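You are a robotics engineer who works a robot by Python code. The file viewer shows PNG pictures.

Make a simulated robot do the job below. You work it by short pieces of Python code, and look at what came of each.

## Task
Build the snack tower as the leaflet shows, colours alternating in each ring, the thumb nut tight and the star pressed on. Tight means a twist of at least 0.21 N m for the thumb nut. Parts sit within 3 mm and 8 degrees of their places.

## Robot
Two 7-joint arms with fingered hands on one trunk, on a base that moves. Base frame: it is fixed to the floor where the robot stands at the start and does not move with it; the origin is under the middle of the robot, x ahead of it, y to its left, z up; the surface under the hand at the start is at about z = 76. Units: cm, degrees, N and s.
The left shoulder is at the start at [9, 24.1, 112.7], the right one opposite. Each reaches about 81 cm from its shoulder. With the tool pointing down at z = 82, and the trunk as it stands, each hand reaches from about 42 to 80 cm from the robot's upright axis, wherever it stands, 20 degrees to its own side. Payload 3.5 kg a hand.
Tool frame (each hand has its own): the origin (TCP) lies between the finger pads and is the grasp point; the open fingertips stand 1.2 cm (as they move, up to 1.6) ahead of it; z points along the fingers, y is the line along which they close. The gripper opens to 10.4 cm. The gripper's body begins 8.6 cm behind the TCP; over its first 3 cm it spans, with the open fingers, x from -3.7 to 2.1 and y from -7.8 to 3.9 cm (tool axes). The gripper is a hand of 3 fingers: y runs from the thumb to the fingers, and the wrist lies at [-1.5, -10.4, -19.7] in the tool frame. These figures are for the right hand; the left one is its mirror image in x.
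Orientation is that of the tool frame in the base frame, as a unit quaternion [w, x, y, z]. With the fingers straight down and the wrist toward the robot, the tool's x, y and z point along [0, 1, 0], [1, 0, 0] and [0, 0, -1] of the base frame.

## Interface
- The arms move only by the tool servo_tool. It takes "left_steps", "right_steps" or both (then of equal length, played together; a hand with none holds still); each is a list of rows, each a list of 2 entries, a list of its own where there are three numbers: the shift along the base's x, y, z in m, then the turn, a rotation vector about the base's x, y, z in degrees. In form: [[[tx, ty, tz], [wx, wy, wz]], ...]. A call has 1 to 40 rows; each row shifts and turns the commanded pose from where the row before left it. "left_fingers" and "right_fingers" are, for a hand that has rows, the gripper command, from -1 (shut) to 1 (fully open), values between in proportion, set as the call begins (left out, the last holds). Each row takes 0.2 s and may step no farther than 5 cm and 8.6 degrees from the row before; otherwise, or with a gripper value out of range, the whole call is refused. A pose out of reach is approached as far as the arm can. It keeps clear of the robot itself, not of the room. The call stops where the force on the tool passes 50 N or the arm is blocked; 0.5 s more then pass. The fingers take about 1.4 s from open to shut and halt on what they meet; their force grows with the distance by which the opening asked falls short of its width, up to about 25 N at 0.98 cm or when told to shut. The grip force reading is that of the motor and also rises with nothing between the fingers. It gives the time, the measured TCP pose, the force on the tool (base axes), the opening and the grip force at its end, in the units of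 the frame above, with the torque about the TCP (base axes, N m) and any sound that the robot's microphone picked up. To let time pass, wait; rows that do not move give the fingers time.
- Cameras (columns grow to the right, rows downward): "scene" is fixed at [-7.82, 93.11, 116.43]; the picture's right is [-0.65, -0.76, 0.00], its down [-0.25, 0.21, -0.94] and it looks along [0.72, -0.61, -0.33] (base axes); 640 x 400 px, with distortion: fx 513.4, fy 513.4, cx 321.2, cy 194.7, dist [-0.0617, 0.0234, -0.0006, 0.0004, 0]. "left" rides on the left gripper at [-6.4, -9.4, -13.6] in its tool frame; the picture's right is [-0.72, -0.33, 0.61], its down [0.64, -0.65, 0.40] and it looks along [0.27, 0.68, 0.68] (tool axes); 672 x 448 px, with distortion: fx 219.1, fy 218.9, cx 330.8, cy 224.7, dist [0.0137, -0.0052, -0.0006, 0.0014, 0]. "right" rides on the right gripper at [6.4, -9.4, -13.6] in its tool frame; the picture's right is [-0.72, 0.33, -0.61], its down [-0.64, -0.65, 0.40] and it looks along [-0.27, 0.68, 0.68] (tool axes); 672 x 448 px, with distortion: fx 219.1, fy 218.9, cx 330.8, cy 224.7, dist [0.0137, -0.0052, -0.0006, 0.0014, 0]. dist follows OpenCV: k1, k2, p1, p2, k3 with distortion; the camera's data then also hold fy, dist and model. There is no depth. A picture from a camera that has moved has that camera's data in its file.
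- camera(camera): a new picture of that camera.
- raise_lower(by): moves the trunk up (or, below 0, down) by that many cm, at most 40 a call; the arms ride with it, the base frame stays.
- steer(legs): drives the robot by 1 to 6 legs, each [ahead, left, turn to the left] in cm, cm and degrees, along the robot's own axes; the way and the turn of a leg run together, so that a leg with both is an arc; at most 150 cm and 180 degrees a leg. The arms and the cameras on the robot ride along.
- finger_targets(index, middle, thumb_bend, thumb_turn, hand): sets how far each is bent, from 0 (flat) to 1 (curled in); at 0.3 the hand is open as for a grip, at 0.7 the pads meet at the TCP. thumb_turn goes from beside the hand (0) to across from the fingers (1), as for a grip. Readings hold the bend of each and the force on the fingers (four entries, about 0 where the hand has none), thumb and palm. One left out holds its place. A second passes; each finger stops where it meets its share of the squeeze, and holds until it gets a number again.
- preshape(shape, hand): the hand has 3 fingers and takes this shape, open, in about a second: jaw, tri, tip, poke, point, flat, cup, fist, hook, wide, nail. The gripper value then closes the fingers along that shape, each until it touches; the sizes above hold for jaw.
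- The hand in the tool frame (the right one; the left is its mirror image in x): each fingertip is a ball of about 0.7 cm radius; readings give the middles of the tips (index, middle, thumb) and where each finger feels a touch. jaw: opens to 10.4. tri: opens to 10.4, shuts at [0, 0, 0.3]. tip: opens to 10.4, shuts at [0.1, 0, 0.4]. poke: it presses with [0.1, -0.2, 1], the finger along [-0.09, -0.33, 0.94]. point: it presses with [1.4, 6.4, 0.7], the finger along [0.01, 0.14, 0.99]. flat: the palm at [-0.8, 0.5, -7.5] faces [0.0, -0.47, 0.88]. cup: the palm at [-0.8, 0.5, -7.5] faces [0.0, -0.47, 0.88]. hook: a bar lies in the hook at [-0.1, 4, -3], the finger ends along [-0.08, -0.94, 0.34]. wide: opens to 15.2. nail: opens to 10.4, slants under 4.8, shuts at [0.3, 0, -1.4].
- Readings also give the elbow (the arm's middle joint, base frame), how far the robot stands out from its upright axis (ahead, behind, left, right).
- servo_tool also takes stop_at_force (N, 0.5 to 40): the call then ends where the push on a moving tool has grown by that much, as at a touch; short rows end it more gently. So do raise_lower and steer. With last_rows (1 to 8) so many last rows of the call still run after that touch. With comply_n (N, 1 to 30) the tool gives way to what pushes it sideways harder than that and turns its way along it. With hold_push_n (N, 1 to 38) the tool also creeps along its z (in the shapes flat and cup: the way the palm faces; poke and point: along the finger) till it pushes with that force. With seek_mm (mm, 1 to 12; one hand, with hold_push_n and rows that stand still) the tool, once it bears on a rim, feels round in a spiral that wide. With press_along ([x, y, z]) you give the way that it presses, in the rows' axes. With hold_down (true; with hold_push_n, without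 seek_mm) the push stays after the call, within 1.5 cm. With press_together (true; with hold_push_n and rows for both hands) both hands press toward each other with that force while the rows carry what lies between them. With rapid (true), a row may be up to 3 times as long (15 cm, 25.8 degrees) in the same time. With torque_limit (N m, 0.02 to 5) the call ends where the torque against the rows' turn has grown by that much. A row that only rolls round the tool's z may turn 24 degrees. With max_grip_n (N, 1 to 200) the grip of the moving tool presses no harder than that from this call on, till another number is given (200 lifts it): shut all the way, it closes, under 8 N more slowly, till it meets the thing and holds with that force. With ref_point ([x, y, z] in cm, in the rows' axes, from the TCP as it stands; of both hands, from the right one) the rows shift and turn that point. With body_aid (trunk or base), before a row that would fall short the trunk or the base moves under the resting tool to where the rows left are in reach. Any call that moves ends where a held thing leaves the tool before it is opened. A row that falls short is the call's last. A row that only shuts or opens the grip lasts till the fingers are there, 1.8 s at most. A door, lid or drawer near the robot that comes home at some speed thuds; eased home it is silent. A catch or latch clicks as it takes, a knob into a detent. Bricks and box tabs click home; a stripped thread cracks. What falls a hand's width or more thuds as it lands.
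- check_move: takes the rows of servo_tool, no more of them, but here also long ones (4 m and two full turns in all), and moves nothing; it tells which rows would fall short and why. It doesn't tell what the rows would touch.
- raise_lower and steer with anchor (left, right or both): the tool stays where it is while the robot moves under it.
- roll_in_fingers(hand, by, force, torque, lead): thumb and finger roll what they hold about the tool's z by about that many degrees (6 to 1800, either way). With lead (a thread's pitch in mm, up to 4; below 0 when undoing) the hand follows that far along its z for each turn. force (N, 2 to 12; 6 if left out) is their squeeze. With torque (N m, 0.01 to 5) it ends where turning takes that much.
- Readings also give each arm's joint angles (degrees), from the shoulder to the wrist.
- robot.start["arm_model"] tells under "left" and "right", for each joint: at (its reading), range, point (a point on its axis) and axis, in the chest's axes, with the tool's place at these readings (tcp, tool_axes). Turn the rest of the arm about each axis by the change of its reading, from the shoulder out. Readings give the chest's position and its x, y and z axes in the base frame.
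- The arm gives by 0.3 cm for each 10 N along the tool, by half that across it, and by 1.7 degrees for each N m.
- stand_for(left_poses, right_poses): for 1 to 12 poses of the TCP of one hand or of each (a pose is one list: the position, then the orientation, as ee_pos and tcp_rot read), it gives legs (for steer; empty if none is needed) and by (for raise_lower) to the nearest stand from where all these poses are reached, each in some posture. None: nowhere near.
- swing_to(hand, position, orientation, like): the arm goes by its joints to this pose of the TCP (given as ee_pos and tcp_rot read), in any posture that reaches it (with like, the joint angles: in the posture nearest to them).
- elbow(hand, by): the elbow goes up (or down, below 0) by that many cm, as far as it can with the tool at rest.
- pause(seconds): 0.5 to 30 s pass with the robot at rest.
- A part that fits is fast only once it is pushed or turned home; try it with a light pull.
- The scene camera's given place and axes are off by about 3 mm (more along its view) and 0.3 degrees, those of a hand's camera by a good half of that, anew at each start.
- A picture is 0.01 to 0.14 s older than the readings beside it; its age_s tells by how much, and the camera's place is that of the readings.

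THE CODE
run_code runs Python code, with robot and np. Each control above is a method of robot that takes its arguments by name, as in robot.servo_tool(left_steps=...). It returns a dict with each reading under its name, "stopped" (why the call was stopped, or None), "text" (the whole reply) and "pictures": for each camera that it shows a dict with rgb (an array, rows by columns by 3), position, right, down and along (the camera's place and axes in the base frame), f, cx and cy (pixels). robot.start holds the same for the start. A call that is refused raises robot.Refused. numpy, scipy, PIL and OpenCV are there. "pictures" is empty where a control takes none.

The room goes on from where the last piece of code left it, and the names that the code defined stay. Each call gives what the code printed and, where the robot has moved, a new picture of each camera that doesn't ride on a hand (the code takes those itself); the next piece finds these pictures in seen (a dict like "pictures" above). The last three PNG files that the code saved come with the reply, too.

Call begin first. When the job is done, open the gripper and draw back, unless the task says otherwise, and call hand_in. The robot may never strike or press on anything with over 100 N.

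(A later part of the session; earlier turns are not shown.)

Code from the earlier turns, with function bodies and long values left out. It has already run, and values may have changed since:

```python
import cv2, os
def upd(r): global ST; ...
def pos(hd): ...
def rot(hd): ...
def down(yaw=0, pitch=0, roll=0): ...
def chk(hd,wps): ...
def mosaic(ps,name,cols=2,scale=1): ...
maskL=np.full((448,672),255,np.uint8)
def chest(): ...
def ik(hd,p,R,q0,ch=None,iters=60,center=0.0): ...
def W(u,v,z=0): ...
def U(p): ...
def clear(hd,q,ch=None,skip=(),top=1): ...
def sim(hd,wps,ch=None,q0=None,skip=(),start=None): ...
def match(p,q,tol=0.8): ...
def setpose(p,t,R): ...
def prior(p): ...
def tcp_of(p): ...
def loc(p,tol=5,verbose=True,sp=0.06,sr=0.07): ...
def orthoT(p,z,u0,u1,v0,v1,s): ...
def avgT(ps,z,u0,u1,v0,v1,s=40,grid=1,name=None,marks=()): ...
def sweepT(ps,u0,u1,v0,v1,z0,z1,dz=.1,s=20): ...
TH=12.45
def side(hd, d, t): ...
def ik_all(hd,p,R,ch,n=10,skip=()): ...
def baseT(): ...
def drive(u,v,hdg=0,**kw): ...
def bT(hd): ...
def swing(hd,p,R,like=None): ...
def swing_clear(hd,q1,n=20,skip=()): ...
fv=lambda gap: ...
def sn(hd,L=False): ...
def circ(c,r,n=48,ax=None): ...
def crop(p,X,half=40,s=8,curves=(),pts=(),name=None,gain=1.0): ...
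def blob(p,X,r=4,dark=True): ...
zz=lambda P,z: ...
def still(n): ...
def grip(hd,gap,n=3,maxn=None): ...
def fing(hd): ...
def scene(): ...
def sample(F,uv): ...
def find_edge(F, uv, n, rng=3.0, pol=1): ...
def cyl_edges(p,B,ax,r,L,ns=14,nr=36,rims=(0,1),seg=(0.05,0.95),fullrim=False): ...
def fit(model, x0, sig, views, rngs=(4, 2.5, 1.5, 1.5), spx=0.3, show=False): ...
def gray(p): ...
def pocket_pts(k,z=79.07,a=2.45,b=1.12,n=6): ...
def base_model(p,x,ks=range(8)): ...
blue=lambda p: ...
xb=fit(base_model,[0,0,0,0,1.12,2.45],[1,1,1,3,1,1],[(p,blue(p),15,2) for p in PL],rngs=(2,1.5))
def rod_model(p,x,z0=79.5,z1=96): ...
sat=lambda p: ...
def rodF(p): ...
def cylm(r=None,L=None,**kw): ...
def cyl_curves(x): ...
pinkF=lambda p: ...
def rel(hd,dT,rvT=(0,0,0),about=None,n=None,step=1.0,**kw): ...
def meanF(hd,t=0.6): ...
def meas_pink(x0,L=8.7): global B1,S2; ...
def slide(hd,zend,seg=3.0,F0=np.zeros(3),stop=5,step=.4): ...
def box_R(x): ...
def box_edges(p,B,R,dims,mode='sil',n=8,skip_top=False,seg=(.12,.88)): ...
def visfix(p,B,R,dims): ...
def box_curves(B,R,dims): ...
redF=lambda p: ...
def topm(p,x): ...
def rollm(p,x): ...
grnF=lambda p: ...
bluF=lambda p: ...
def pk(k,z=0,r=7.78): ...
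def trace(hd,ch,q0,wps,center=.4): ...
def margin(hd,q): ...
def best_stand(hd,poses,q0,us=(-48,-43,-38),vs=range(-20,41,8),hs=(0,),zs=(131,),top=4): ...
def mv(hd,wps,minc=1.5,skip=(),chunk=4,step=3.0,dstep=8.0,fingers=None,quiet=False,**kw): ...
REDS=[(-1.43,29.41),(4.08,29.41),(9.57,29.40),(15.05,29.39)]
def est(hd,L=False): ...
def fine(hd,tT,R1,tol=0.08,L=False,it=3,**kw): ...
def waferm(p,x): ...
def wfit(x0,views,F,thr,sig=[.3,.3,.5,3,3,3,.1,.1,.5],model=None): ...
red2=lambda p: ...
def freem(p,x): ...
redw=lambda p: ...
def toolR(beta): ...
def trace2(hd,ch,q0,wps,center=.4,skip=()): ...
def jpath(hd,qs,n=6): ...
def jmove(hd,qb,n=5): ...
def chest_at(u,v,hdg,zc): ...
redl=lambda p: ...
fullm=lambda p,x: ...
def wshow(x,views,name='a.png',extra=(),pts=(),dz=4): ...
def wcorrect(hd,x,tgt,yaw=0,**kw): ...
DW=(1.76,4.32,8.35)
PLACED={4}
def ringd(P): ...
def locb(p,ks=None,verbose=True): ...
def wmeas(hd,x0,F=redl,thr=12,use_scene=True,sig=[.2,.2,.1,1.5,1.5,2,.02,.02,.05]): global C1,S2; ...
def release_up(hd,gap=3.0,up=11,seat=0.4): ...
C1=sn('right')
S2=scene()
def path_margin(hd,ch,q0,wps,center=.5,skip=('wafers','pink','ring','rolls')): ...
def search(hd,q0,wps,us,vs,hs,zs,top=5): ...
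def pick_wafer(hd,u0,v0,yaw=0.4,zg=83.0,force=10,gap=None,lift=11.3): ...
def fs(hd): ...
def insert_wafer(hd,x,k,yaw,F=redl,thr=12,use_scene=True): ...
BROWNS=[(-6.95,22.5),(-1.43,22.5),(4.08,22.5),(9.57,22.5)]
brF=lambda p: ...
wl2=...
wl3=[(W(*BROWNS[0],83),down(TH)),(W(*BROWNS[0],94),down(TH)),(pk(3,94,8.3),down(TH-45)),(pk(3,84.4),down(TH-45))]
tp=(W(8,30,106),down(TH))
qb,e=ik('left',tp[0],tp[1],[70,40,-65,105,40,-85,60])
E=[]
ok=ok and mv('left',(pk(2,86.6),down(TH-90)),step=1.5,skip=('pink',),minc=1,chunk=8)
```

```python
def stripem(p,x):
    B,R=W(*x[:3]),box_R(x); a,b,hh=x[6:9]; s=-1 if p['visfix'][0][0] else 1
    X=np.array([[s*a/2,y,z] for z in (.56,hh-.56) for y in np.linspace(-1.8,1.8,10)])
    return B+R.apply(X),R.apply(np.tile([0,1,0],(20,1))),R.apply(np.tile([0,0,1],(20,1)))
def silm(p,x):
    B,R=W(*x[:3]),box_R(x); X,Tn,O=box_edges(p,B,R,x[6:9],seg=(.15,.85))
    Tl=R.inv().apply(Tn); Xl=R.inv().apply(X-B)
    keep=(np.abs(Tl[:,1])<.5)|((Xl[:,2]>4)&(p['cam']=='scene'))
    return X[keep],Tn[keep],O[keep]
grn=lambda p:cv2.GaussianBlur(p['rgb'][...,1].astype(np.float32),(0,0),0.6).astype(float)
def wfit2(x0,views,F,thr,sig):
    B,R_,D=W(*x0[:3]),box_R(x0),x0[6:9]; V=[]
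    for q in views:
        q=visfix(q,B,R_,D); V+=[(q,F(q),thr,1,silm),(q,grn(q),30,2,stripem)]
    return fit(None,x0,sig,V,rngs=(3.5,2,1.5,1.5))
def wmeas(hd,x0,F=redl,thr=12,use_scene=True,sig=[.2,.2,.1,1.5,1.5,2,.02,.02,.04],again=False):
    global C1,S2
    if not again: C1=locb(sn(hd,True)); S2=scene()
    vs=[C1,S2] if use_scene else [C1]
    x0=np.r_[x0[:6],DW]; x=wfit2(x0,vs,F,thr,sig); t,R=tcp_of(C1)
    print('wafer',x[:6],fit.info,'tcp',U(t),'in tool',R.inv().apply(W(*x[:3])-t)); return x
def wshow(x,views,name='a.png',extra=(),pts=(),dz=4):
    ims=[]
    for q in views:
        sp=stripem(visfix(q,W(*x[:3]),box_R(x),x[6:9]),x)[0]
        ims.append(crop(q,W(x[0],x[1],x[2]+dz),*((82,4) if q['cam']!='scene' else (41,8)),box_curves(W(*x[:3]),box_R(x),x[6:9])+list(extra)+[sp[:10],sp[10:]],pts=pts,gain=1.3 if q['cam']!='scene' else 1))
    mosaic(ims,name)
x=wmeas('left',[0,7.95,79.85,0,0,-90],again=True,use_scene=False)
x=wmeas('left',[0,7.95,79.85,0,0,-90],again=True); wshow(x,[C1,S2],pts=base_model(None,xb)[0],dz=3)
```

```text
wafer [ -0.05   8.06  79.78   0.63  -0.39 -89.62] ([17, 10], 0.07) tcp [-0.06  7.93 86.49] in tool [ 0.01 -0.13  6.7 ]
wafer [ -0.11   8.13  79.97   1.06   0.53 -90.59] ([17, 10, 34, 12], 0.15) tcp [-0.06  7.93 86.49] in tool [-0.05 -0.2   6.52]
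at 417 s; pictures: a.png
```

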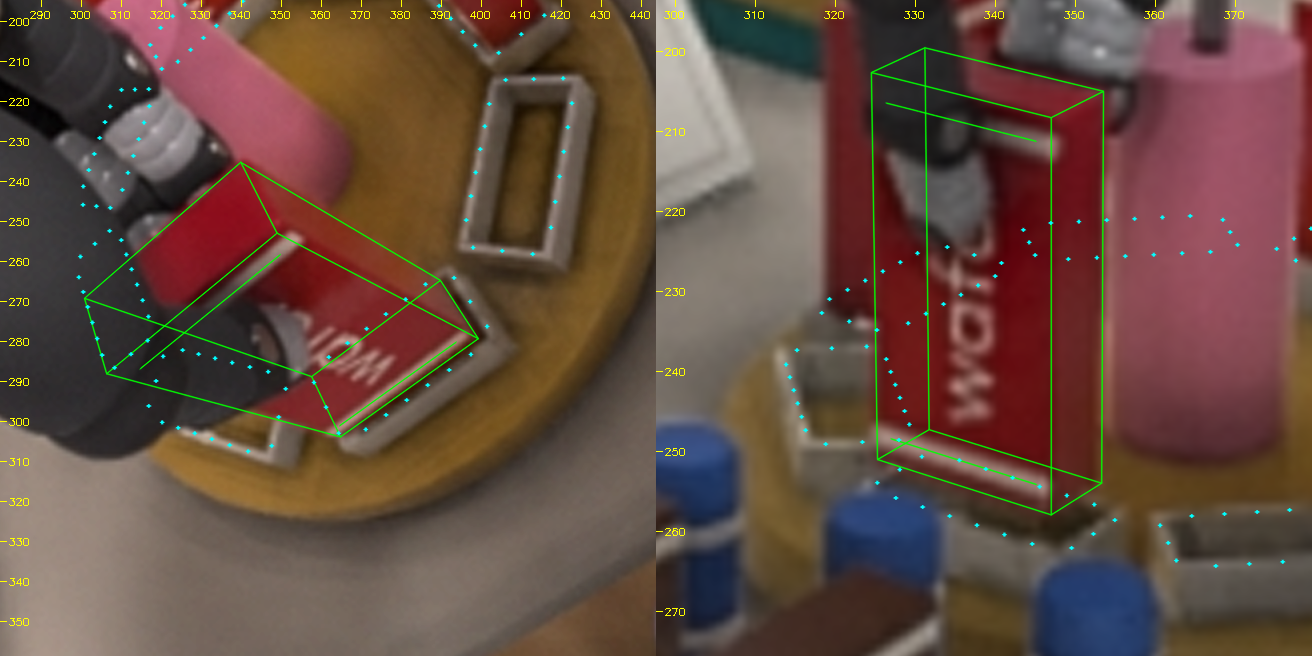

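```python
x=np.r_[-.08,8.08,79.88,.7,-.2,-90,DW]
x,zb=insert_wafer('left',x,2,-90)
```

```text
bottom at 77.79 stopped False [-0.42  0.07 -0.26] [0.03, 0.01, 0.01]
  fingers 1.5 [5.8, 3.0, 0.0, 0.1, 9.3, 0.0] [[-0.65, 1.26, 0.34], [1.11, 1.29, 0.42], [-0.12, -1.58, 0.27]] [0.66, 0.66, 0.64, 1.0]
loc n 39 med 0.40 corr [-0.04 -0.07 -0.05 -0.02 -0.06 -0.01]
base seen at [-0.02  0.03  0.02 -0.06] ([36], 0.13)
wafer [  0.12   7.57  77.98  -0.69  -0.15 -89.96] ([23, 0, 23, 3], 0.14) tcp [ 0.01  7.4  84.55] in tool [ 0.04 -0.16  6.57]
at 422 s; pictures: scene, a.png
```

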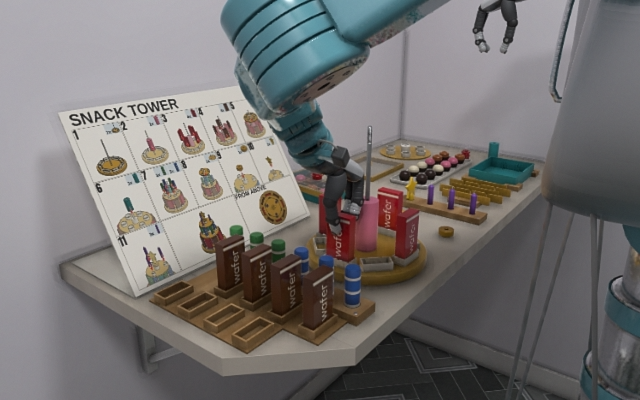

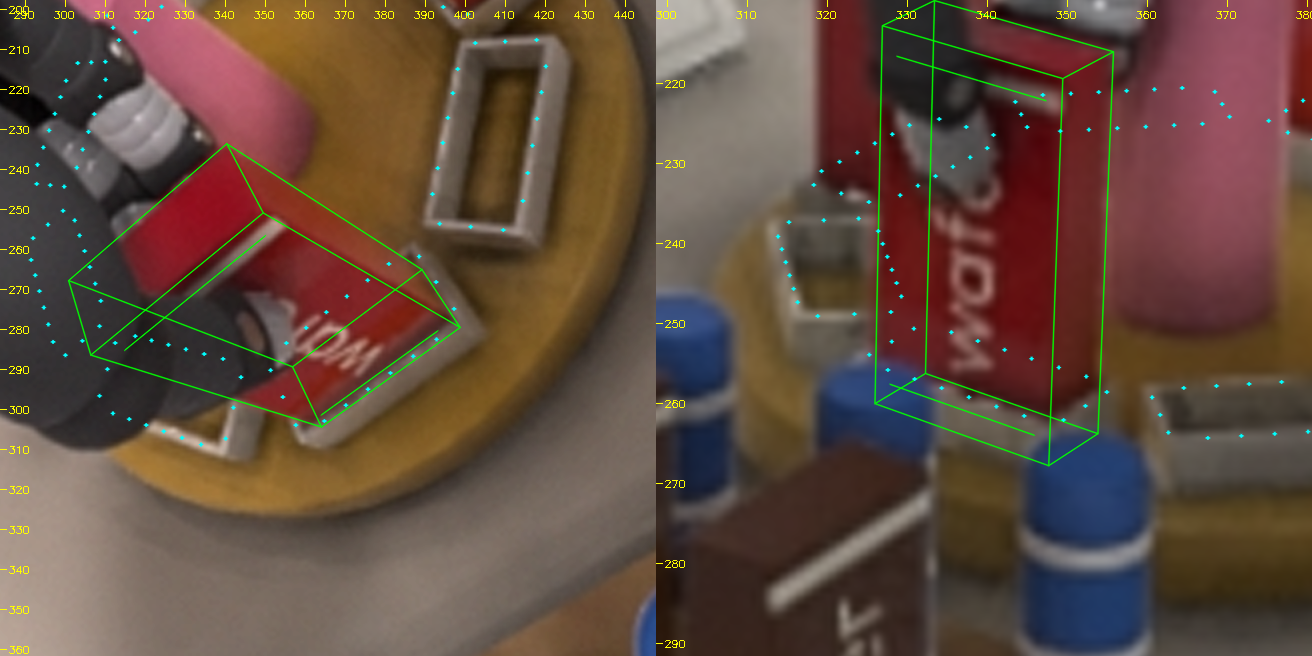

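```python
rel('left',[0,.12,0],n=1,tail=1)
release_up('left',seat=.3); PLACED.add(2)
ok=mv('left',[(W(0,18,97),down(TH-40)),(W(2,24,98),down(TH))])
drive(-50,-2,-5); bT('left')
print(chk('left',[(W(*BROWNS[0],96),down(TH))]+wl3)); print(sim('left',[(W(*BROWNS[0],96),down(TH))]+wl3,skip=('wafers','pink','ring')))
```

```text
seat [-0.    7.69 84.42] True [-0.45  0.33  0.83]
2.81 [0.0, 0.0, 0.1, 0.0, 0.0, 0.1]
left T [-0.    7.69 95.24] yaw -90.2 z [ 0.01  0.   -1.  ] F [0.7, 0.1, 0.1] gap 2.81 gf 0.1 J [ 58.  50. -73. 102.  89. -54. -40.] elb [-16.  40. 119.] stop: None
   worst (2.1, 'rod', 'f2')
left T [ 2.37 24.04 98.28] yaw 0.2 z [ 0.   -0.01 -1.  ] F [0.0, -0.3, -0.5] gap 2.81 gf 0.0 J [ 43.  72. -61. 127.  32. -66.  70.] elb [-24.  48. 123.] stop: None
   worst (4.0, 'rod', 'f2')
base [-49.94  -2.    -5.15] None [51.5, 24.0, 59.1, 59.8]
left T [-5.11 25.8  98.31] yaw 2.8 z [ 0.   -0.01 -1.  ] F [0.5, 0.5, -0.1] gap 2.81 gf 0.0 J [ 43.  72. -61. 127.  32. -66.  70.] elb [-32.  49. 123.] stop: None
every row is in reach
left fingertips at the last pose, as now bent (base frame): [[44.3, 36.9, 83.9], [45.2, 38.3, 83.9], [40.9, 39.8, 84.0]]
((2.3, 'rod', 'f2'), np.float64(0.0), array([ 45.,  40., -78.,  99.,  33., -43.,  30.]))
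at 435 s; pictures: scene
```

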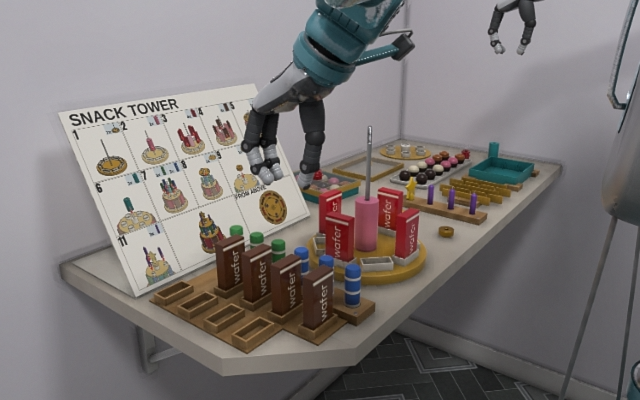

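```python
brF=lambda p:-p['rgb'][...,0].astype(float)
def carry_measure(hd,wps,k,yaw):
    ok=mv(hd,wps+[(pk(k,94.5,7.95),down(TH+yaw))],step=1.5,dstep=6,chunk=9); fs(hd)
    ok=ok and mv(hd,(pk(k,86.6,7.75),down(TH+yaw)),step=1.0,skip=('pink','ring'),minc=1,chunk=8,stop_at_force=4); fs(hd)
    if not ok: return None
    upd(robot.pause(seconds=.5)); b=U(pos(hd)+rot(hd).apply([0,-.12,6.62]))
    x=wmeas(hd,[*b,0,0,yaw],brF,15); wshow(x,[C1,S2],pts=base_model(None,xb)[0],dz=3); print('target',U(pk(k))); return x
ok=pick_wafer('left',*BROWNS[0],force=10,lift=11.5); fs('left')
if ok: x=carry_measure('left',[],3,-45)
```

```text
left T [-6.93 22.78 87.77] yaw 0.5 z [-0.01 -0.   -1.  ] F [0.2, -0.6, 0.1] gap 3.08 gf 0.0 J [ 33.  62. -66. 118.  14. -60.  75.] elb [-32.  46. 117.] stop: None
   worst (4.2, 'wafers', 'f1')
hover [-6.94 22.46 86.67]
at [-6.91 22.4  83.05]
1.37 [5.9, 3.3, 0.0, 0.1, 9.2, 0.1] [[-0.54, 1.41, 0.36], [1.1, 1.32, 0.36], [-0.02, -1.38, 0.28]] [0.18 0.24 0.11]
left T [-6.97 22.46 94.5 ] yaw 0.5 z [ 0.  0. -1.] F [-0.2, -0.1, 0.0] gap 1.37 gf 10.5 J [ 38.  66. -63. 127.  23. -68.  72.] elb [-32.  47. 120.] stop: None
   worst (6.6, 'rolls', 'f1')
  fingers 1.37 [5.9, 3.3, 0.0, 0.1, 9.0, 0.0] [[-0.54, 1.41, 0.36], [1.1, 1.32, 0.36], [-0.02, -1.38, 0.28]] [0.65, 0.65, 0.65, 1.0]
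left T [-5.48  5.5  94.63] yaw -45.0 z [ 0. -0. -1.] F [0.1, -0.8, -1.4] gap 1.43 gf 9.6 J [ 54.  45. -74. 114.  41. -56.  31.] elb [-24.  39. 117.] stop: None
   worst (2.3, 'rod', 'f2')
  fingers 1.43 [5.7, 3.4, 0.1, 0.0, 8.9, 0.0] [[-0.54, 1.41, 0.36], [1.1, 1.32, 0.36], [-0.02, -1.38, 0.28]] [0.65, 0.65, 0.65, 1.0]
left T [-5.61  5.56 86.41] yaw -45.0 z [ 0. -0. -1.] F [-0.9, 0.3, 0.5] gap 1.51 gf 9.9 J [ 46.  41. -76. 103.  34. -46.  30.] elb [-25.  38. 113.] stop: None
   worst (2.3, 'rod', 'f2')
  fingers 1.51 [5.8, 3.2, 0.0, 0.0, 9.0, 0.0] [[-0.54, 1.41, 0.36], [1.1, 1.32, 0.36], [-0.1, -1.34, 0.29]] [0.65, 0.65, 0.64, 1.0]
loc n 97 med 0.39 corr [-0.01 -0.01 -0.05 -0.01 -0.01  0.04]
base seen at [-0.    0.06  0.02 -0.04] ([27], 0.11)
wafer [ -5.69   5.78  79.78   1.92  -0.42 -43.62] ([8, 9, 28, 12], 0.09) tcp [-5.68  5.56 86.44] in tool [ 0.14 -0.18  6.65]
target [-5.5   5.48  0.  ]
at 457 s; pictures: scene, a.png
```

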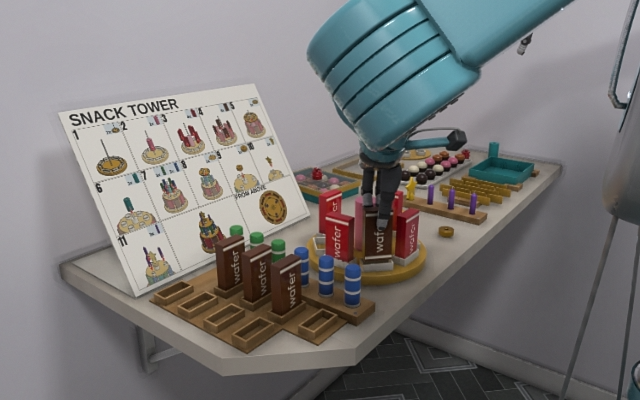

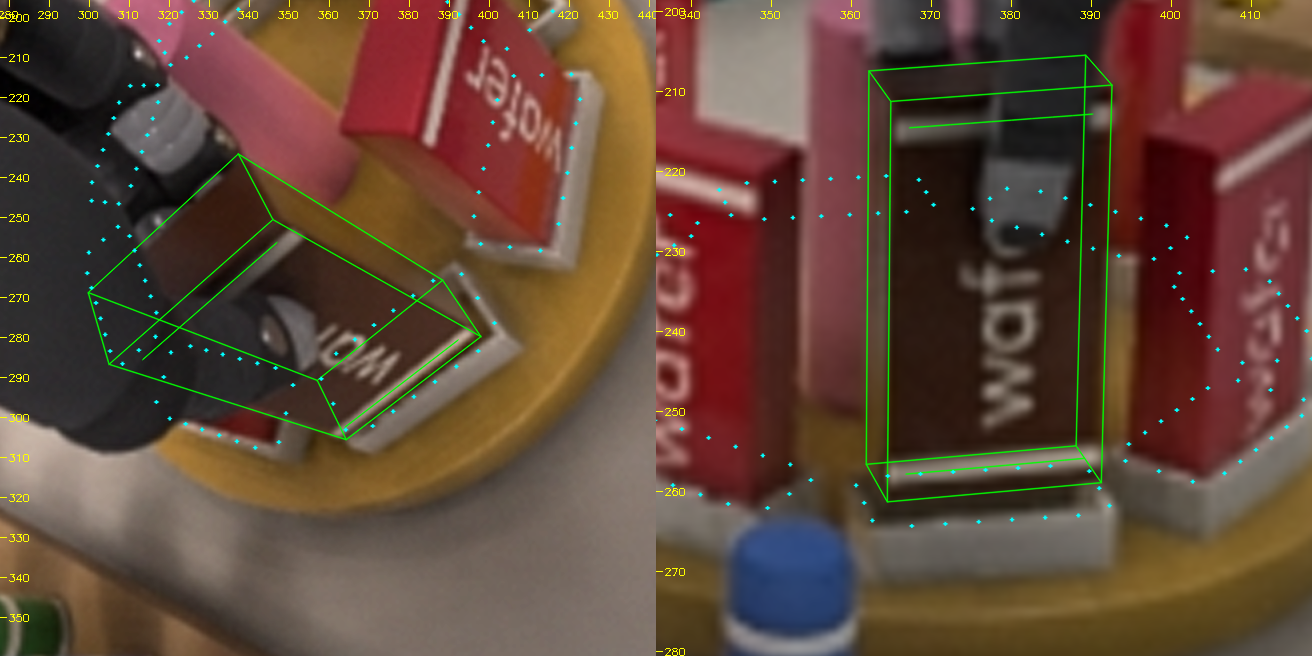

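```python
x[3:5]*=.5; x[5]=-44.5
x,zb=insert_wafer('left',x,3,-45,brF,15)
```

```text
bottom at 77.95 stopped False [ 0.37 -0.27  0.16] [0.04, 0.06, -0.02]
  fingers 1.38 [5.1, 3.5, 0.0, 0.0, 8.8, 0.1] [[-0.54, 1.41, 0.36], [1.1, 1.32, 0.36], [-0.02, -1.52, 0.23]] [0.65, 0.65, 0.65, 1.0]
loc n 97 med 0.35 corr [-0.01 -0.06 -0.03  0.07 -0.01  0.08]
base seen at [-0.    0.01  0.   -0.  ] ([19], 0.09)
wafer [ -5.45   5.4   77.95   0.76   0.38 -46.97] ([9, 0, 21, 2], 0.11) tcp [-5.57  5.25 84.68] in tool [ 0.19 -0.09  6.73]
at 461 s; pictures: scene, a.png
```

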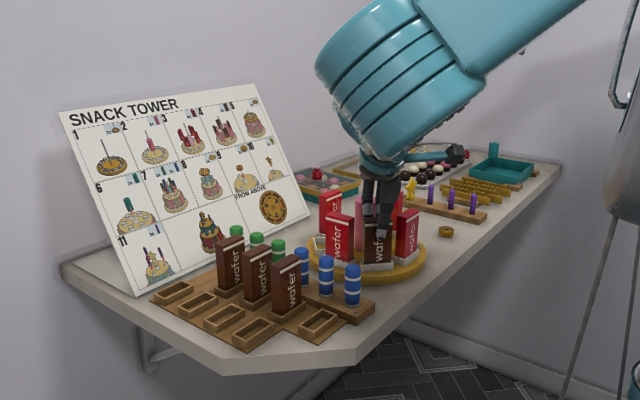

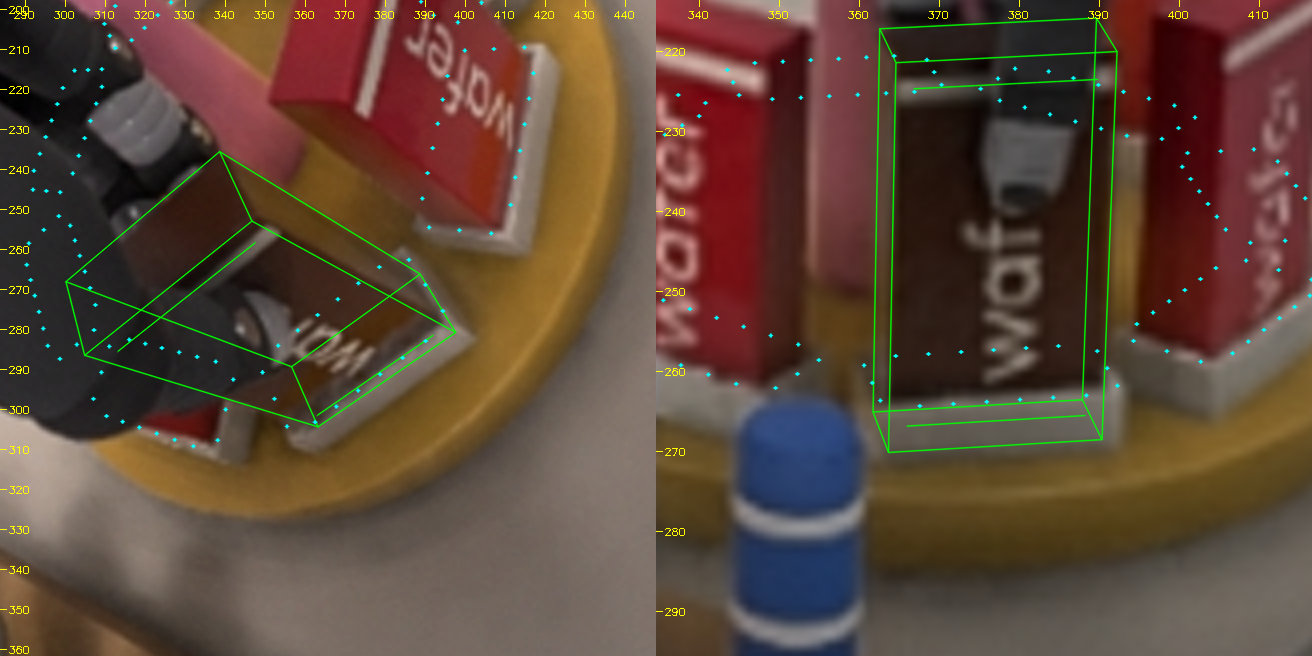

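```python
release_up('left',seat=.4); PLACED.add(3)
ok=mv('left',[(W(-4,18,97),down(TH-10))])
drive(-43,0,-11); bT('left')
w=[(W(*BROWNS[1],96),down(TH)),(W(*BROWNS[1],83),down(TH)),(W(*BROWNS[1],94.5),down(TH)),(W(6,14,94.5),down(TH-70)),(pk(1,94.5,7.95),down(TH-135)),(pk(1,84.3),down(TH-135))]
c=chk('left',w); print(c); print(sim('left',w,skip=('wafers','pink','ring')))
if c.startswith('every'):
    ok=pick_wafer('left',*BROWNS[1],force=10,lift=11.5); fs('left')
    if ok: x=carry_measure('left',[(W(6,14,94.5),down(TH-70))],1,-135)
```

```text
seat [-5.52  5.22 84.63] True [-0.56  0.22  0.41]
2.82 [0.0, 0.0, 0.1, 0.0, 0.0, 0.0]
left T [-5.43  5.   95.59] yaw -45.4 z [ 0.01 -0.01 -1.  ] F [0.3, 1.2, 0.5] gap 2.82 gf 0.1 J [ 53.  44. -71. 115.  42. -58.  30.] elb [-24.  39. 116.] stop: None
   worst (2.1, 'rod', 'f2')
left T [-4.02 18.43 96.87] yaw -10.2 z [ 0. -0. -1.] F [-0.3, -0.8, 0.7] gap 2.82 gf 0.1 J [ 45.  60. -63. 123.  32. -67.  59.] elb [-29.  45. 119.] stop: None
   worst (4.5, 'rod', 'f2')
base [-43.09  -0.48 -11.35] None [51.5, 24.0, 56.0, 59.8]
left T [ 4.84 15.57 97.  ] yaw -15.9 z [ 0.  0. -1.] F [-0.5, 0.5, -0.5] gap 2.82 gf 0.1 J [ 45.  60. -63. 123.  31. -68.  60.] elb [-17.  45. 119.] stop: None
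every row is in reach
left fingertips at the last pose, as now bent (base frame): [[51.9, 39.4, 83.8], [53.3, 38.4, 83.8], [54.8, 42.8, 83.9]]
((2.3, 'rod', 'f2'), np.float64(0.01), array([  61.,   18.,  -77.,   43.,  105.,  -78., -110.]))
left T [-1.42 22.24 87.75] yaw 0.7 z [ 0. -0. -1.] F [0.0, -0.1, -1.1] gap 3.05 gf 0.0 J [ 25.  66. -65. 125.   7. -65.  86.] elb [-23.  48. 117.] stop: None
   worst (4.4, 'wafers', 'f1')
hover [-1.2  22.57 86.62]
at [-1.55 22.45 82.93]
1.41 [6.3, 3.6, 0.0, 0.0, 9.9, 0.0] [[-0.61, 1.26, 0.36], [1.1, 1.26, 0.42], [0.02, -1.54, 0.22]] [ 0.06 -0.09  0.02]
left T [-1.19 22.36 94.63] yaw 0.1 z [-0.   -0.01 -1.  ] F [-0.5, 0.1, -1.3] gap 1.36 gf 10.5 J [ 31.  72. -61. 134.  19. -70.  82.] elb [-22.  49. 121.] stop: None
   worst (6.6, 'rolls', 'f1')
  fingers 1.36 [6.0, 3.5, 0.0, 0.0, 9.5, 0.1] [[-0.61, 1.26, 0.36], [1.1, 1.26, 0.42], [0.02, -1.54, 0.22]] [0.66, 0.65, 0.64, 1.0]
left T [ 5.44  5.69 94.38] yaw -134.9 z [ 0.01 -0.   -1.  ] F [-0.2, -0.5, 0.0] gap 1.26 gf 10.2 J [ 66.  29. -73.  65. 104. -84. -94.] elb [ -8.  30. 119.] stop: None
   worst (2.6, 'rod', 'f2')
  fingers 1.26 [6.2, 3.2, 0.1, 0.1, 9.3, 0.0] [[-0.58, 1.17, 0.37], [1.1, 1.26, 0.42], [0.01, -1.57, 0.27]] [0.66, 0.66, 0.64, 1.0]
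left T [ 5.44  5.61 86.77] yaw -135.1 z [ 0.   -0.01 -1.  ] F [0.2, 0.2, -0.5] gap 1.23 gf 10.0 J [  62.   22.  -76.   50.  103.  -80. -106.] elb [ -8.  26. 116.] stop: None
   worst (2.2, 'rod', 'f2')
  fingers 1.23 [6.6, 3.1, 0.1, 0.0, 9.7, 0.0] [[-0.58, 1.17, 0.37], [1.1, 1.26, 0.42], [0.05, -1.47, 0.26]] [0.66, 0.65, 0.64, 1.0]
loc n 15 med 0.88 corr [-0.05 -0.03  0.02  0.02 -0.03  0.02]
base seen at [-0.07  0.08  0.   -0.06] ([10], 0.15)
wafer [   5.55    6.     80.17   -0.08   -0.84 -135.85] ([3, 9, 32, 7], 0.14) tcp [ 5.58  5.53 86.79] in tool [-0.38 -0.31  6.61]
target [5.5  5.48 0.  ]
at 501 s; pictures: scene, a.png
```

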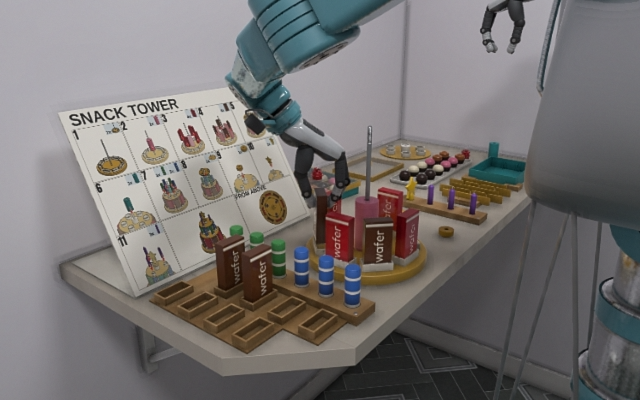

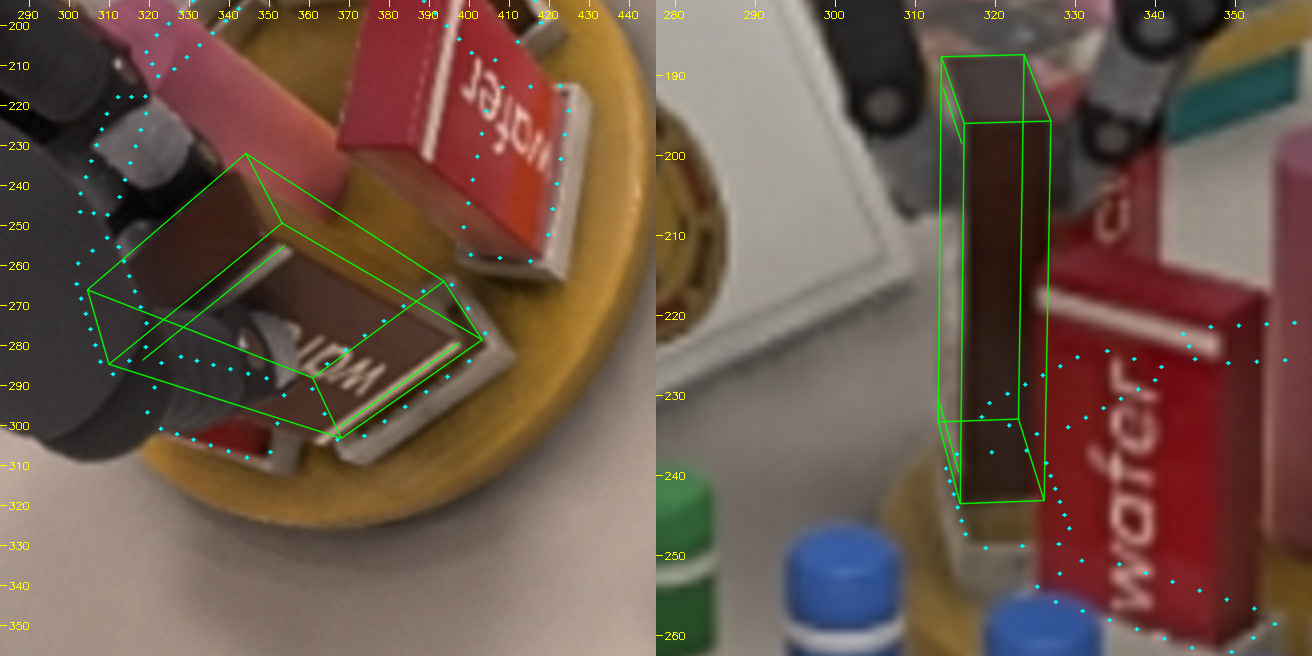

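```python
def endsm(p,x):
    B,R=W(*x[:3]),box_R(x); a,b,hh=x[6:9]; s=-1 if p['visfix'][0][0] else 1
    X=[];O=[]
    for z in (.56,hh-.56):
        for sg in (-1,1):
            for dz in (-.06,0,.06): X.append([s*a/2,sg*(b/2-.03),z+dz]); O.append([0,sg,0])
    return B+R.apply(X),R.apply(np.tile([0,0,1],(12,1))),R.apply(O)
def wfit2(x0,views,F,thr,sig):
    B,R_,D=W(*x0[:3]),box_R(x0),x0[6:9]; V=[]
    for q in views:
        q=visfix(q,B,R_,D); V+=[(q,F(q),thr,1,silm),(q,grn(q),22,2,stripem)]
        if q['cam']!='scene': V.append((q,grn(q),18,1,endsm))
    return fit(None,x0,sig,V,rngs=(2.5,2,1.5,1.5))
t,R=tcp_of(C1); b=U(t+R.apply([0.05,-.28,6.62]))
x=wmeas('left',[*b,0,0,-135],brF,15,again=True,sig=[.12,.12,.08,1,1,1.5,.02,.02,.04]); wshow(x,[C1,S2],pts=base_model(None,xb)[0],dz=3)
```

```text
wafer [   5.79    5.68   80.07   -0.17   -0.7  -135.73] ([2, 10, 9, 32, 12], 0.18) tcp [ 5.58  5.53 86.79] in tool [ 0.01 -0.26  6.72]
at 501 s; pictures: a.png
```

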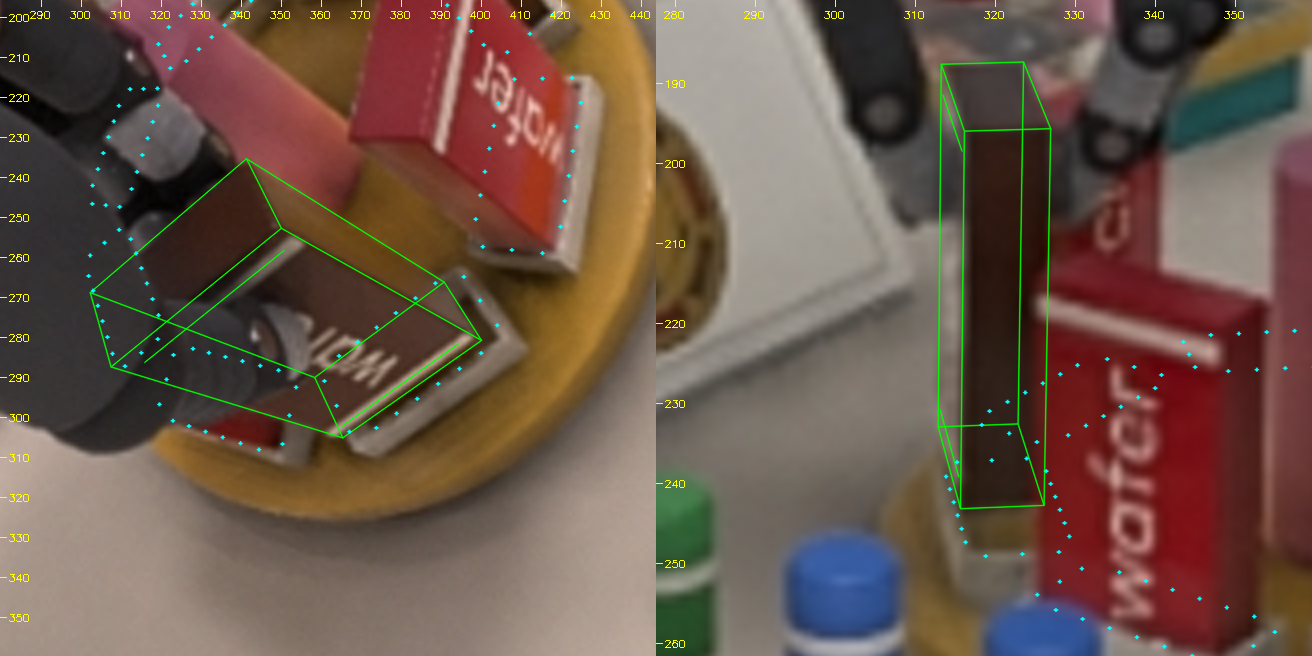

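```python
x[:2]+=[-.05,.05]
x,zb=insert_wafer('left',x,1,-135,brF,15)
```

```text
bottom at 77.86 stopped True [ 0.23  0.53 -0.13] [0.02, -0.01, 0.02]
  fingers 1.34 [6.0, 3.5, 0.1, 0.0, 10.3, 0.0] [[-0.58, 1.17, 0.37], [1.1, 1.26, 0.42], [0.05, -1.47, 0.26]] [0.66, 0.66, 0.64, 1.0]
loc n 4 med 0.00 corr [0. 0. 0. 0. 0. 0.]
base seen at [-0.01  0.1   0.   -0.01] ([9], 0.07)
wafer [   5.51    5.3    77.93   -0.36    0.66 -133.86] ([3, 0, 3, 11, 11], 0.09) tcp [ 5.25  5.27 84.59] in tool [ 0.16 -0.25  6.66]
at 506 s; pictures: scene, a.png
```

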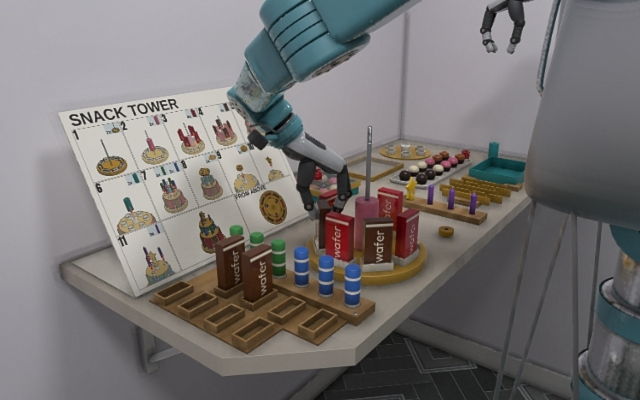

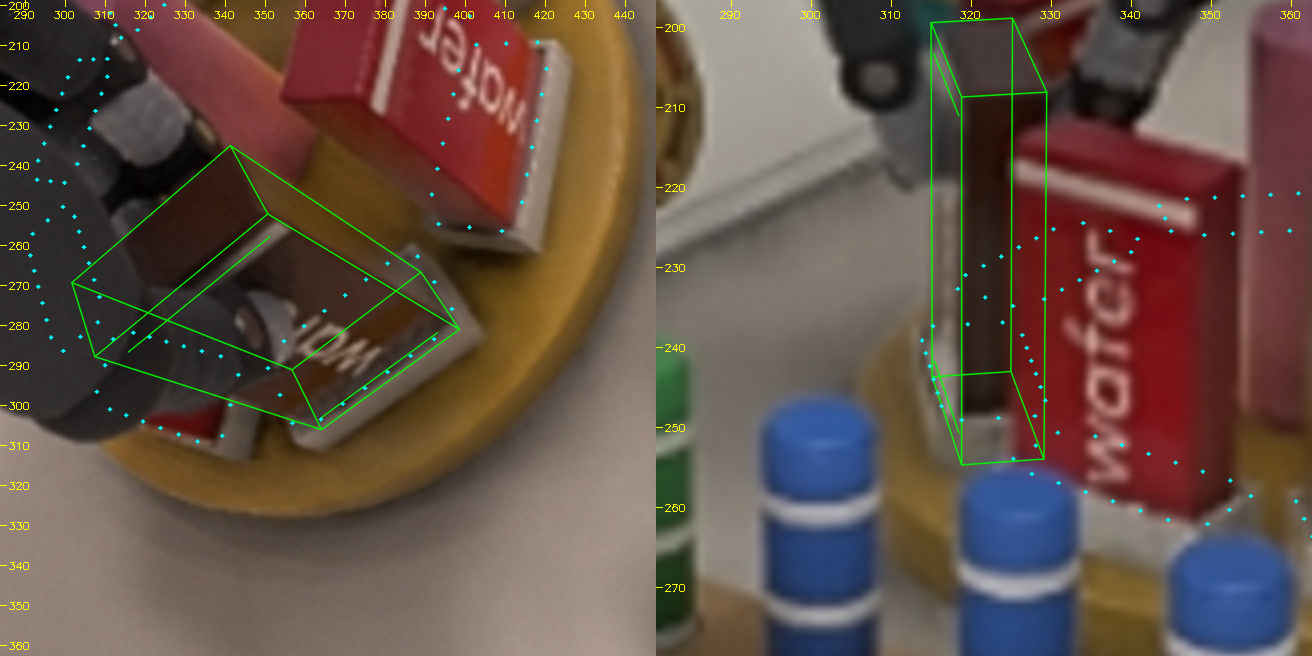

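```python
release_up('left',seat=.3); PLACED.add(1)
ok=mv('left',[(W(6,14,96),down(TH-70)),(W(4,22,97),down(TH))])
w5=[(W(*BROWNS[2],83),down(TH)),(W(*BROWNS[2],94.5),down(TH)),(W(-8,10,94.5),down(TH+5)),(W(-9,-1,94.5),down(TH+25)),(pk(5,94.5,7.95),down(TH+45)),(pk(5,84.3),down(TH+45))]
search('left',ST['left_joint angles'],w5,(-56,-50,-44),(-20,-12,-4),(-15,0),(131,),top=5)
w7=[(W(*BROWNS[3],83),down(TH)),(W(*BROWNS[3],94.5),down(TH)),(W(10,10,94.5),down(TH+50)),(W(10,-2,94.5),down(TH+110)),(pk(7,94.5,7.95),down(TH+135)),(pk(7,84.3),down(TH+135))]
search('right',[40,10,-65,90,5,-85,70],w7,(-44,-38),(12,18,24,30),(10,20),(131,))
```

```text
seat [ 5.19  5.28 84.57] True [0.72 0.33 0.19]
2.86 [0.0, 0.0, 0.1, 0.0, 0.0, 0.0]
left T [ 5.26  5.27 95.62] yaw -134.6 z [-0.01 -0.01 -1.  ] F [0.8, 0.3, -1.2] gap 2.86 gf 0.0 J [ 67.  29. -73.  67. 105. -84. -92.] elb [ -7.  30. 119.] stop: None
   worst (2.2, 'rod', 'f2')
left T [ 3.9  21.85 97.01] yaw 0.3 z [ 0. -0. -1.] F [-0.3, 0.1, 0.2] gap 2.86 gf 0.0 J [ 42.  69. -62. 127.  28. -71.  75.] elb [-20.  48. 121.] stop: None
   worst (3.2, 'rod', 'f2')
   (7.8, (-50, -20, 0, 131), array([ 14.,   0., -31.,  92., -30., -91.,  73.]), (2.3, 'rod', 'f2'))
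   (7.5, (-50, -12, -15, 131), array([  8.,  -4., -24.,  96., -39., -95.,  78.]), (2.3, 'rod', 'f2'))
   (7.2, (-56, -20, 0, 131), array([ 29.,   4., -39.,  77., -18., -89.,  81.]), (2.3, 'rod', 'f2'))
   (6.9, (-44, -20, 0, 131), array([  2.,  -1., -31., 103., -37., -92.,  71.]), (2.3, 'rod', 'f2'))
   (6.9, (-44, -12, 0, 131), array([  7.,  -8., -39.,  93., -41., -95.,  79.]), (2.3, 'rod', 'f2'))
   (23.8, (-44, 12, 20, 131), array([  42.,   44.,  -50.,   60.,   95.,  -86., -114.]), (2.3, 'rod', 'f2'))
   (22.1, (-44, 18, 20, 131), array([  39.,   49.,  -47.,   57.,   96.,  -88., -121.]), (2.3, 'rod', 'f2'))
   (21.3, (-38, 12, 10, 131), array([  45.,   39.,  -59.,   69.,   94.,  -84., -108.]), (2.3, 'rod', 'f2'))
   (20.5, (-44, 12, 10, 131), array([  54.,   26.,  -55.,   41.,   89.,  -90., -121.]), (2.3, 'rod', 'f2'))
   (20.5, (-38, 24, 10, 131), array([  42.,   48.,  -54.,   62.,   96.,  -89., -124.]), (2.3, 'rod', 'f2'))
at 519 s; pictures: scene
```

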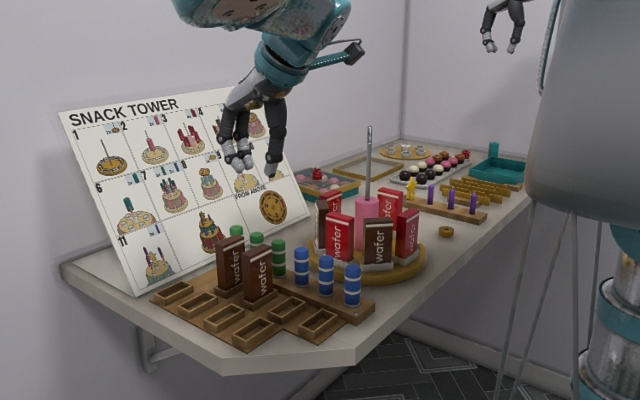

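```python
ok=mv('left',[(W(8,27,110),down(TH-5))])
w5=[(W(*BROWNS[2],83),down(TH)),(W(*BROWNS[2],94.5),down(TH)),(W(-8,10,94.5),down(TH+15)),(W(-9,-1,94.5),down(TH+35)),(pk(5,94.5,7.95),down(TH+45)),(pk(5,84.3),down(TH+45))]
search('right',[40,10,-65,90,5,-85,70],w5,(-56,-52,-48),(18,24,30),(0,10),(131,),top=4)
```

```text
left T [  7.98  26.95 109.91] yaw -5.2 z [-0. -0. -1.] F [-0.4, 0.6, 0.7] gap 2.86 gf 0.1 J [ 56.  78. -51. 123.  57. -71.  51.] elb [-21.  50. 127.] stop: None
   worst (16.0, 'wafers', 'f1')
   (32.0, (-56, 30, 0, 131), array([ 31.,  42., -29.,  65.,  79., -54., -55.]), (2.3, 'rod', 'f2'))
   (25.8, (-56, 18, 10, 131), array([ 24.,  54., -44.,  88.,  67., -37., -19.]), (2.3, 'rod', 'f2'))
   (25.6, (-52, 24, 0, 131), array([ 26.,  49., -41.,  84.,  73., -44., -34.]), (2.3, 'rod', 'f2'))
   (25.3, (-56, 24, 10, 131), array([ 18.,  56., -33.,  83.,  79., -39., -35.]), (2.3, 'rod', 'f2'))
at 521 s; pictures: scene
```

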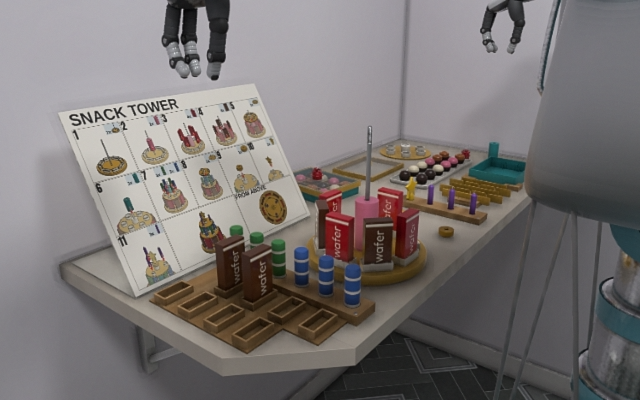

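```python
drive(-54,27,3); bT('right'); bT('left')
pre=[(W(2,8,108),down(TH)),(W(*BROWNS[2],100),down(TH))]
c=chk('right',pre+w5); print(c); print(sim('right',pre+w5,skip=('wafers','pink','ring')))
x=None
if c.startswith('every') and mv('right',pre):
    ok=pick_wafer('right',*BROWNS[2],force=10,lift=11.5); fs('right')
    if ok: x=carry_measure('right',w5[2:4],5,45)
```

```text
base [-53.62  27.3    3.65] None [51.5, 24.0, 60.2, 59.8]
right T [ -6.44  -5.38 109.92] yaw 1.4 z [ 0.  0. -1.] F [-0.1, 0.3, 0.2] gap 3.04 gf 0.1 J [ 83.  80. -81. 121.  61. -64.  50.] elb [-39. -25. 130.] stop: None
left T [-11.35  66.56 109.9 ] yaw 9.3 z [ 0.  0. -1.] F [-1.4, -0.3, 0.9] gap 2.86 gf 0.1 J [ 56.  78. -51. 123.  57. -71.  52.] elb [-46.  82. 127.] stop: None
every row is in reach
right fingertips at the last pose, as now bent (base frame): [[45.8, 30.0, 83.8], [47.3, 29.1, 83.8], [43.9, 25.9, 83.9]]
((2.3, 'rod', 'f2'), np.float64(0.01), array([  64.,   61., -101.,   78.,  120.,  -20.,  -53.]))
right T [ 4.04 22.59 99.75] yaw -0.0 z [-0.01  0.   -1.  ] F [0.1, -0.2, -0.2] gap 3.04 gf 0.0 J [ 77.  22. -86.  84.  40. -72.  73.] elb [-20.  -3. 122.] stop: None
   worst (10.5, 'rod', 'f1')
right T [ 3.99 22.54 88.11] yaw 0.6 z [ 0.01 -0.   -1.  ] F [-0.6, -0.6, -0.1] gap 3.2 gf 0.1 J [ 66.  17. -91.  71.  29. -59.  76.] elb [-22.  -1. 117.] stop: None
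   worst (4.6, 'wafers', 'f1')
hover [ 4.11 22.64 86.55]
at [ 4.11 22.4  82.98]
1.24 [5.7, 4.4, 0.1, 0.0, 10.2, 0.0] [[0.54, 1.39, 0.37], [-1.21, 1.31, 0.45], [0.02, -1.53, 0.28]] [ 0.1  -0.03  0.47]
right T [ 3.95 22.52 94.43] yaw 0.5 z [-0.  0. -1.] F [0.2, 0.1, -0.7] gap 1.08 gf 10.4 J [ 72.  21. -90.  80.  36. -66.  75.] elb [-21.  -3. 120.] stop: None
   worst (6.4, 'rolls', 'f1')
  fingers 1.08 [5.3, 4.8, 0.0, 0.1, 10.2, 0.0] [[0.6, 1.23, 0.39], [-1.21, 1.31, 0.45], [-0.08, -1.51, 0.32]] [0.65, 0.66, 0.66, 1.0]
right T [-5.71 -5.46 94.84] yaw 44.9 z [-0.01  0.   -1.  ] F [-1.0, 0.7, -0.8] gap 1.12 gf 9.9 J [  77.   72. -101.   94.  104.  -31.  -32.] elb [-35. -23. 127.] stop: None
   worst (2.4, 'rod', 'f2')
  fingers 1.12 [5.9, 4.1, 0.0, 0.1, 10.0, 0.0] [[0.6, 1.23, 0.39], [-1.16, 1.35, 0.36], [0.1, -1.51, 0.31]] [0.66, 0.66, 0.66, 1.0]
right T [-5.31 -5.68 86.53] yaw 44.9 z [ 0. -0. -1.] F [1.1, -0.1, 1.1] gap 1.12 gf 10.1 J [  66.   64. -100.   82.  113.  -22.  -46.] elb [-33. -21. 123.] stop: None
   worst (2.3, 'rod', 'f2')
  fingers 1.12 [5.9, 4.1, 0.0, 0.0, 9.9, 0.0] [[0.6, 1.23, 0.39], [-1.19, 1.19, 0.41], [0.1, -1.51, 0.31]] [0.66, 0.66, 0.66, 1.0]
loc n 140 med 0.35 corr [-0.    0.    0.06 -0.03 -0.02  0.01]
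base seen at [ 0.01 -0.03 -0.    0.01] ([6], 0.04)
wafer [-5.59 -5.63 79.92  0.51 -0.19 41.78] ([5, 8, 9, 28, 0], 0.12) tcp [-5.37 -5.63 86.48] in tool [ 0.18 -0.17  6.57]
target [-5.5  -5.52  0.  ]
at 558 s; pictures: scene, a.png
```

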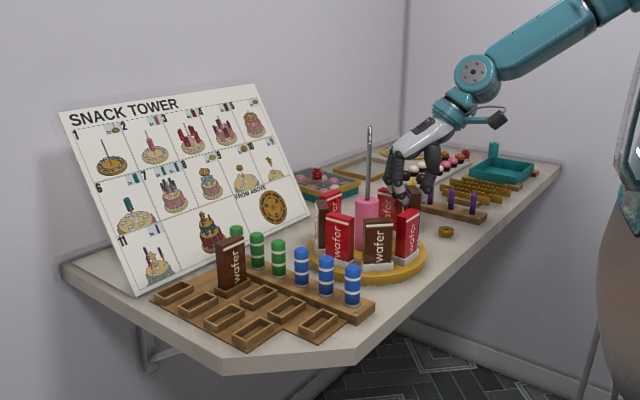

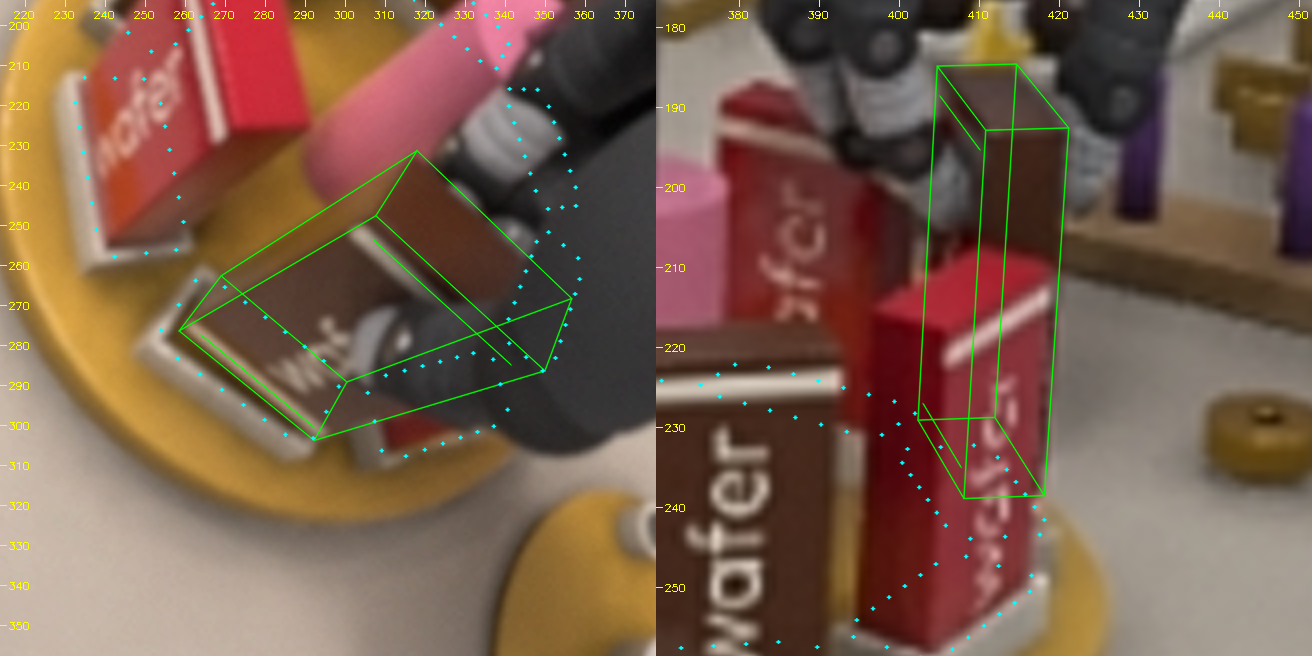

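```python
x,zb=insert_wafer('right',x,5,45,brF,15)
```

```text
bottom at 77.96 stopped False [-0.33  0.24  2.18] [0.01, 0.02, 0.03]
  fingers 1.12 [6.0, 4.2, 0.1, 0.0, 10.1, 0.0] [[0.6, 1.23, 0.39], [-1.19, 1.19, 0.41], [0.1, -1.51, 0.31]] [0.66, 0.66, 0.66, 1.0]
loc n 134 med 0.40 corr [-0.01  0.03  0.07 -0.02 -0.01  0.05]
base seen at [-0.02 -0.02 -0.   -0.  ] ([3], 0.09)
wafer [-5.36 -5.58 77.88 -1.55  1.24 46.17] ([3, 0, 2, 26, 0], 0.11) tcp [-5.34 -5.46 84.47] in tool [-0.02 -0.11  6.59]
at 563 s; pictures: scene, a.png
```

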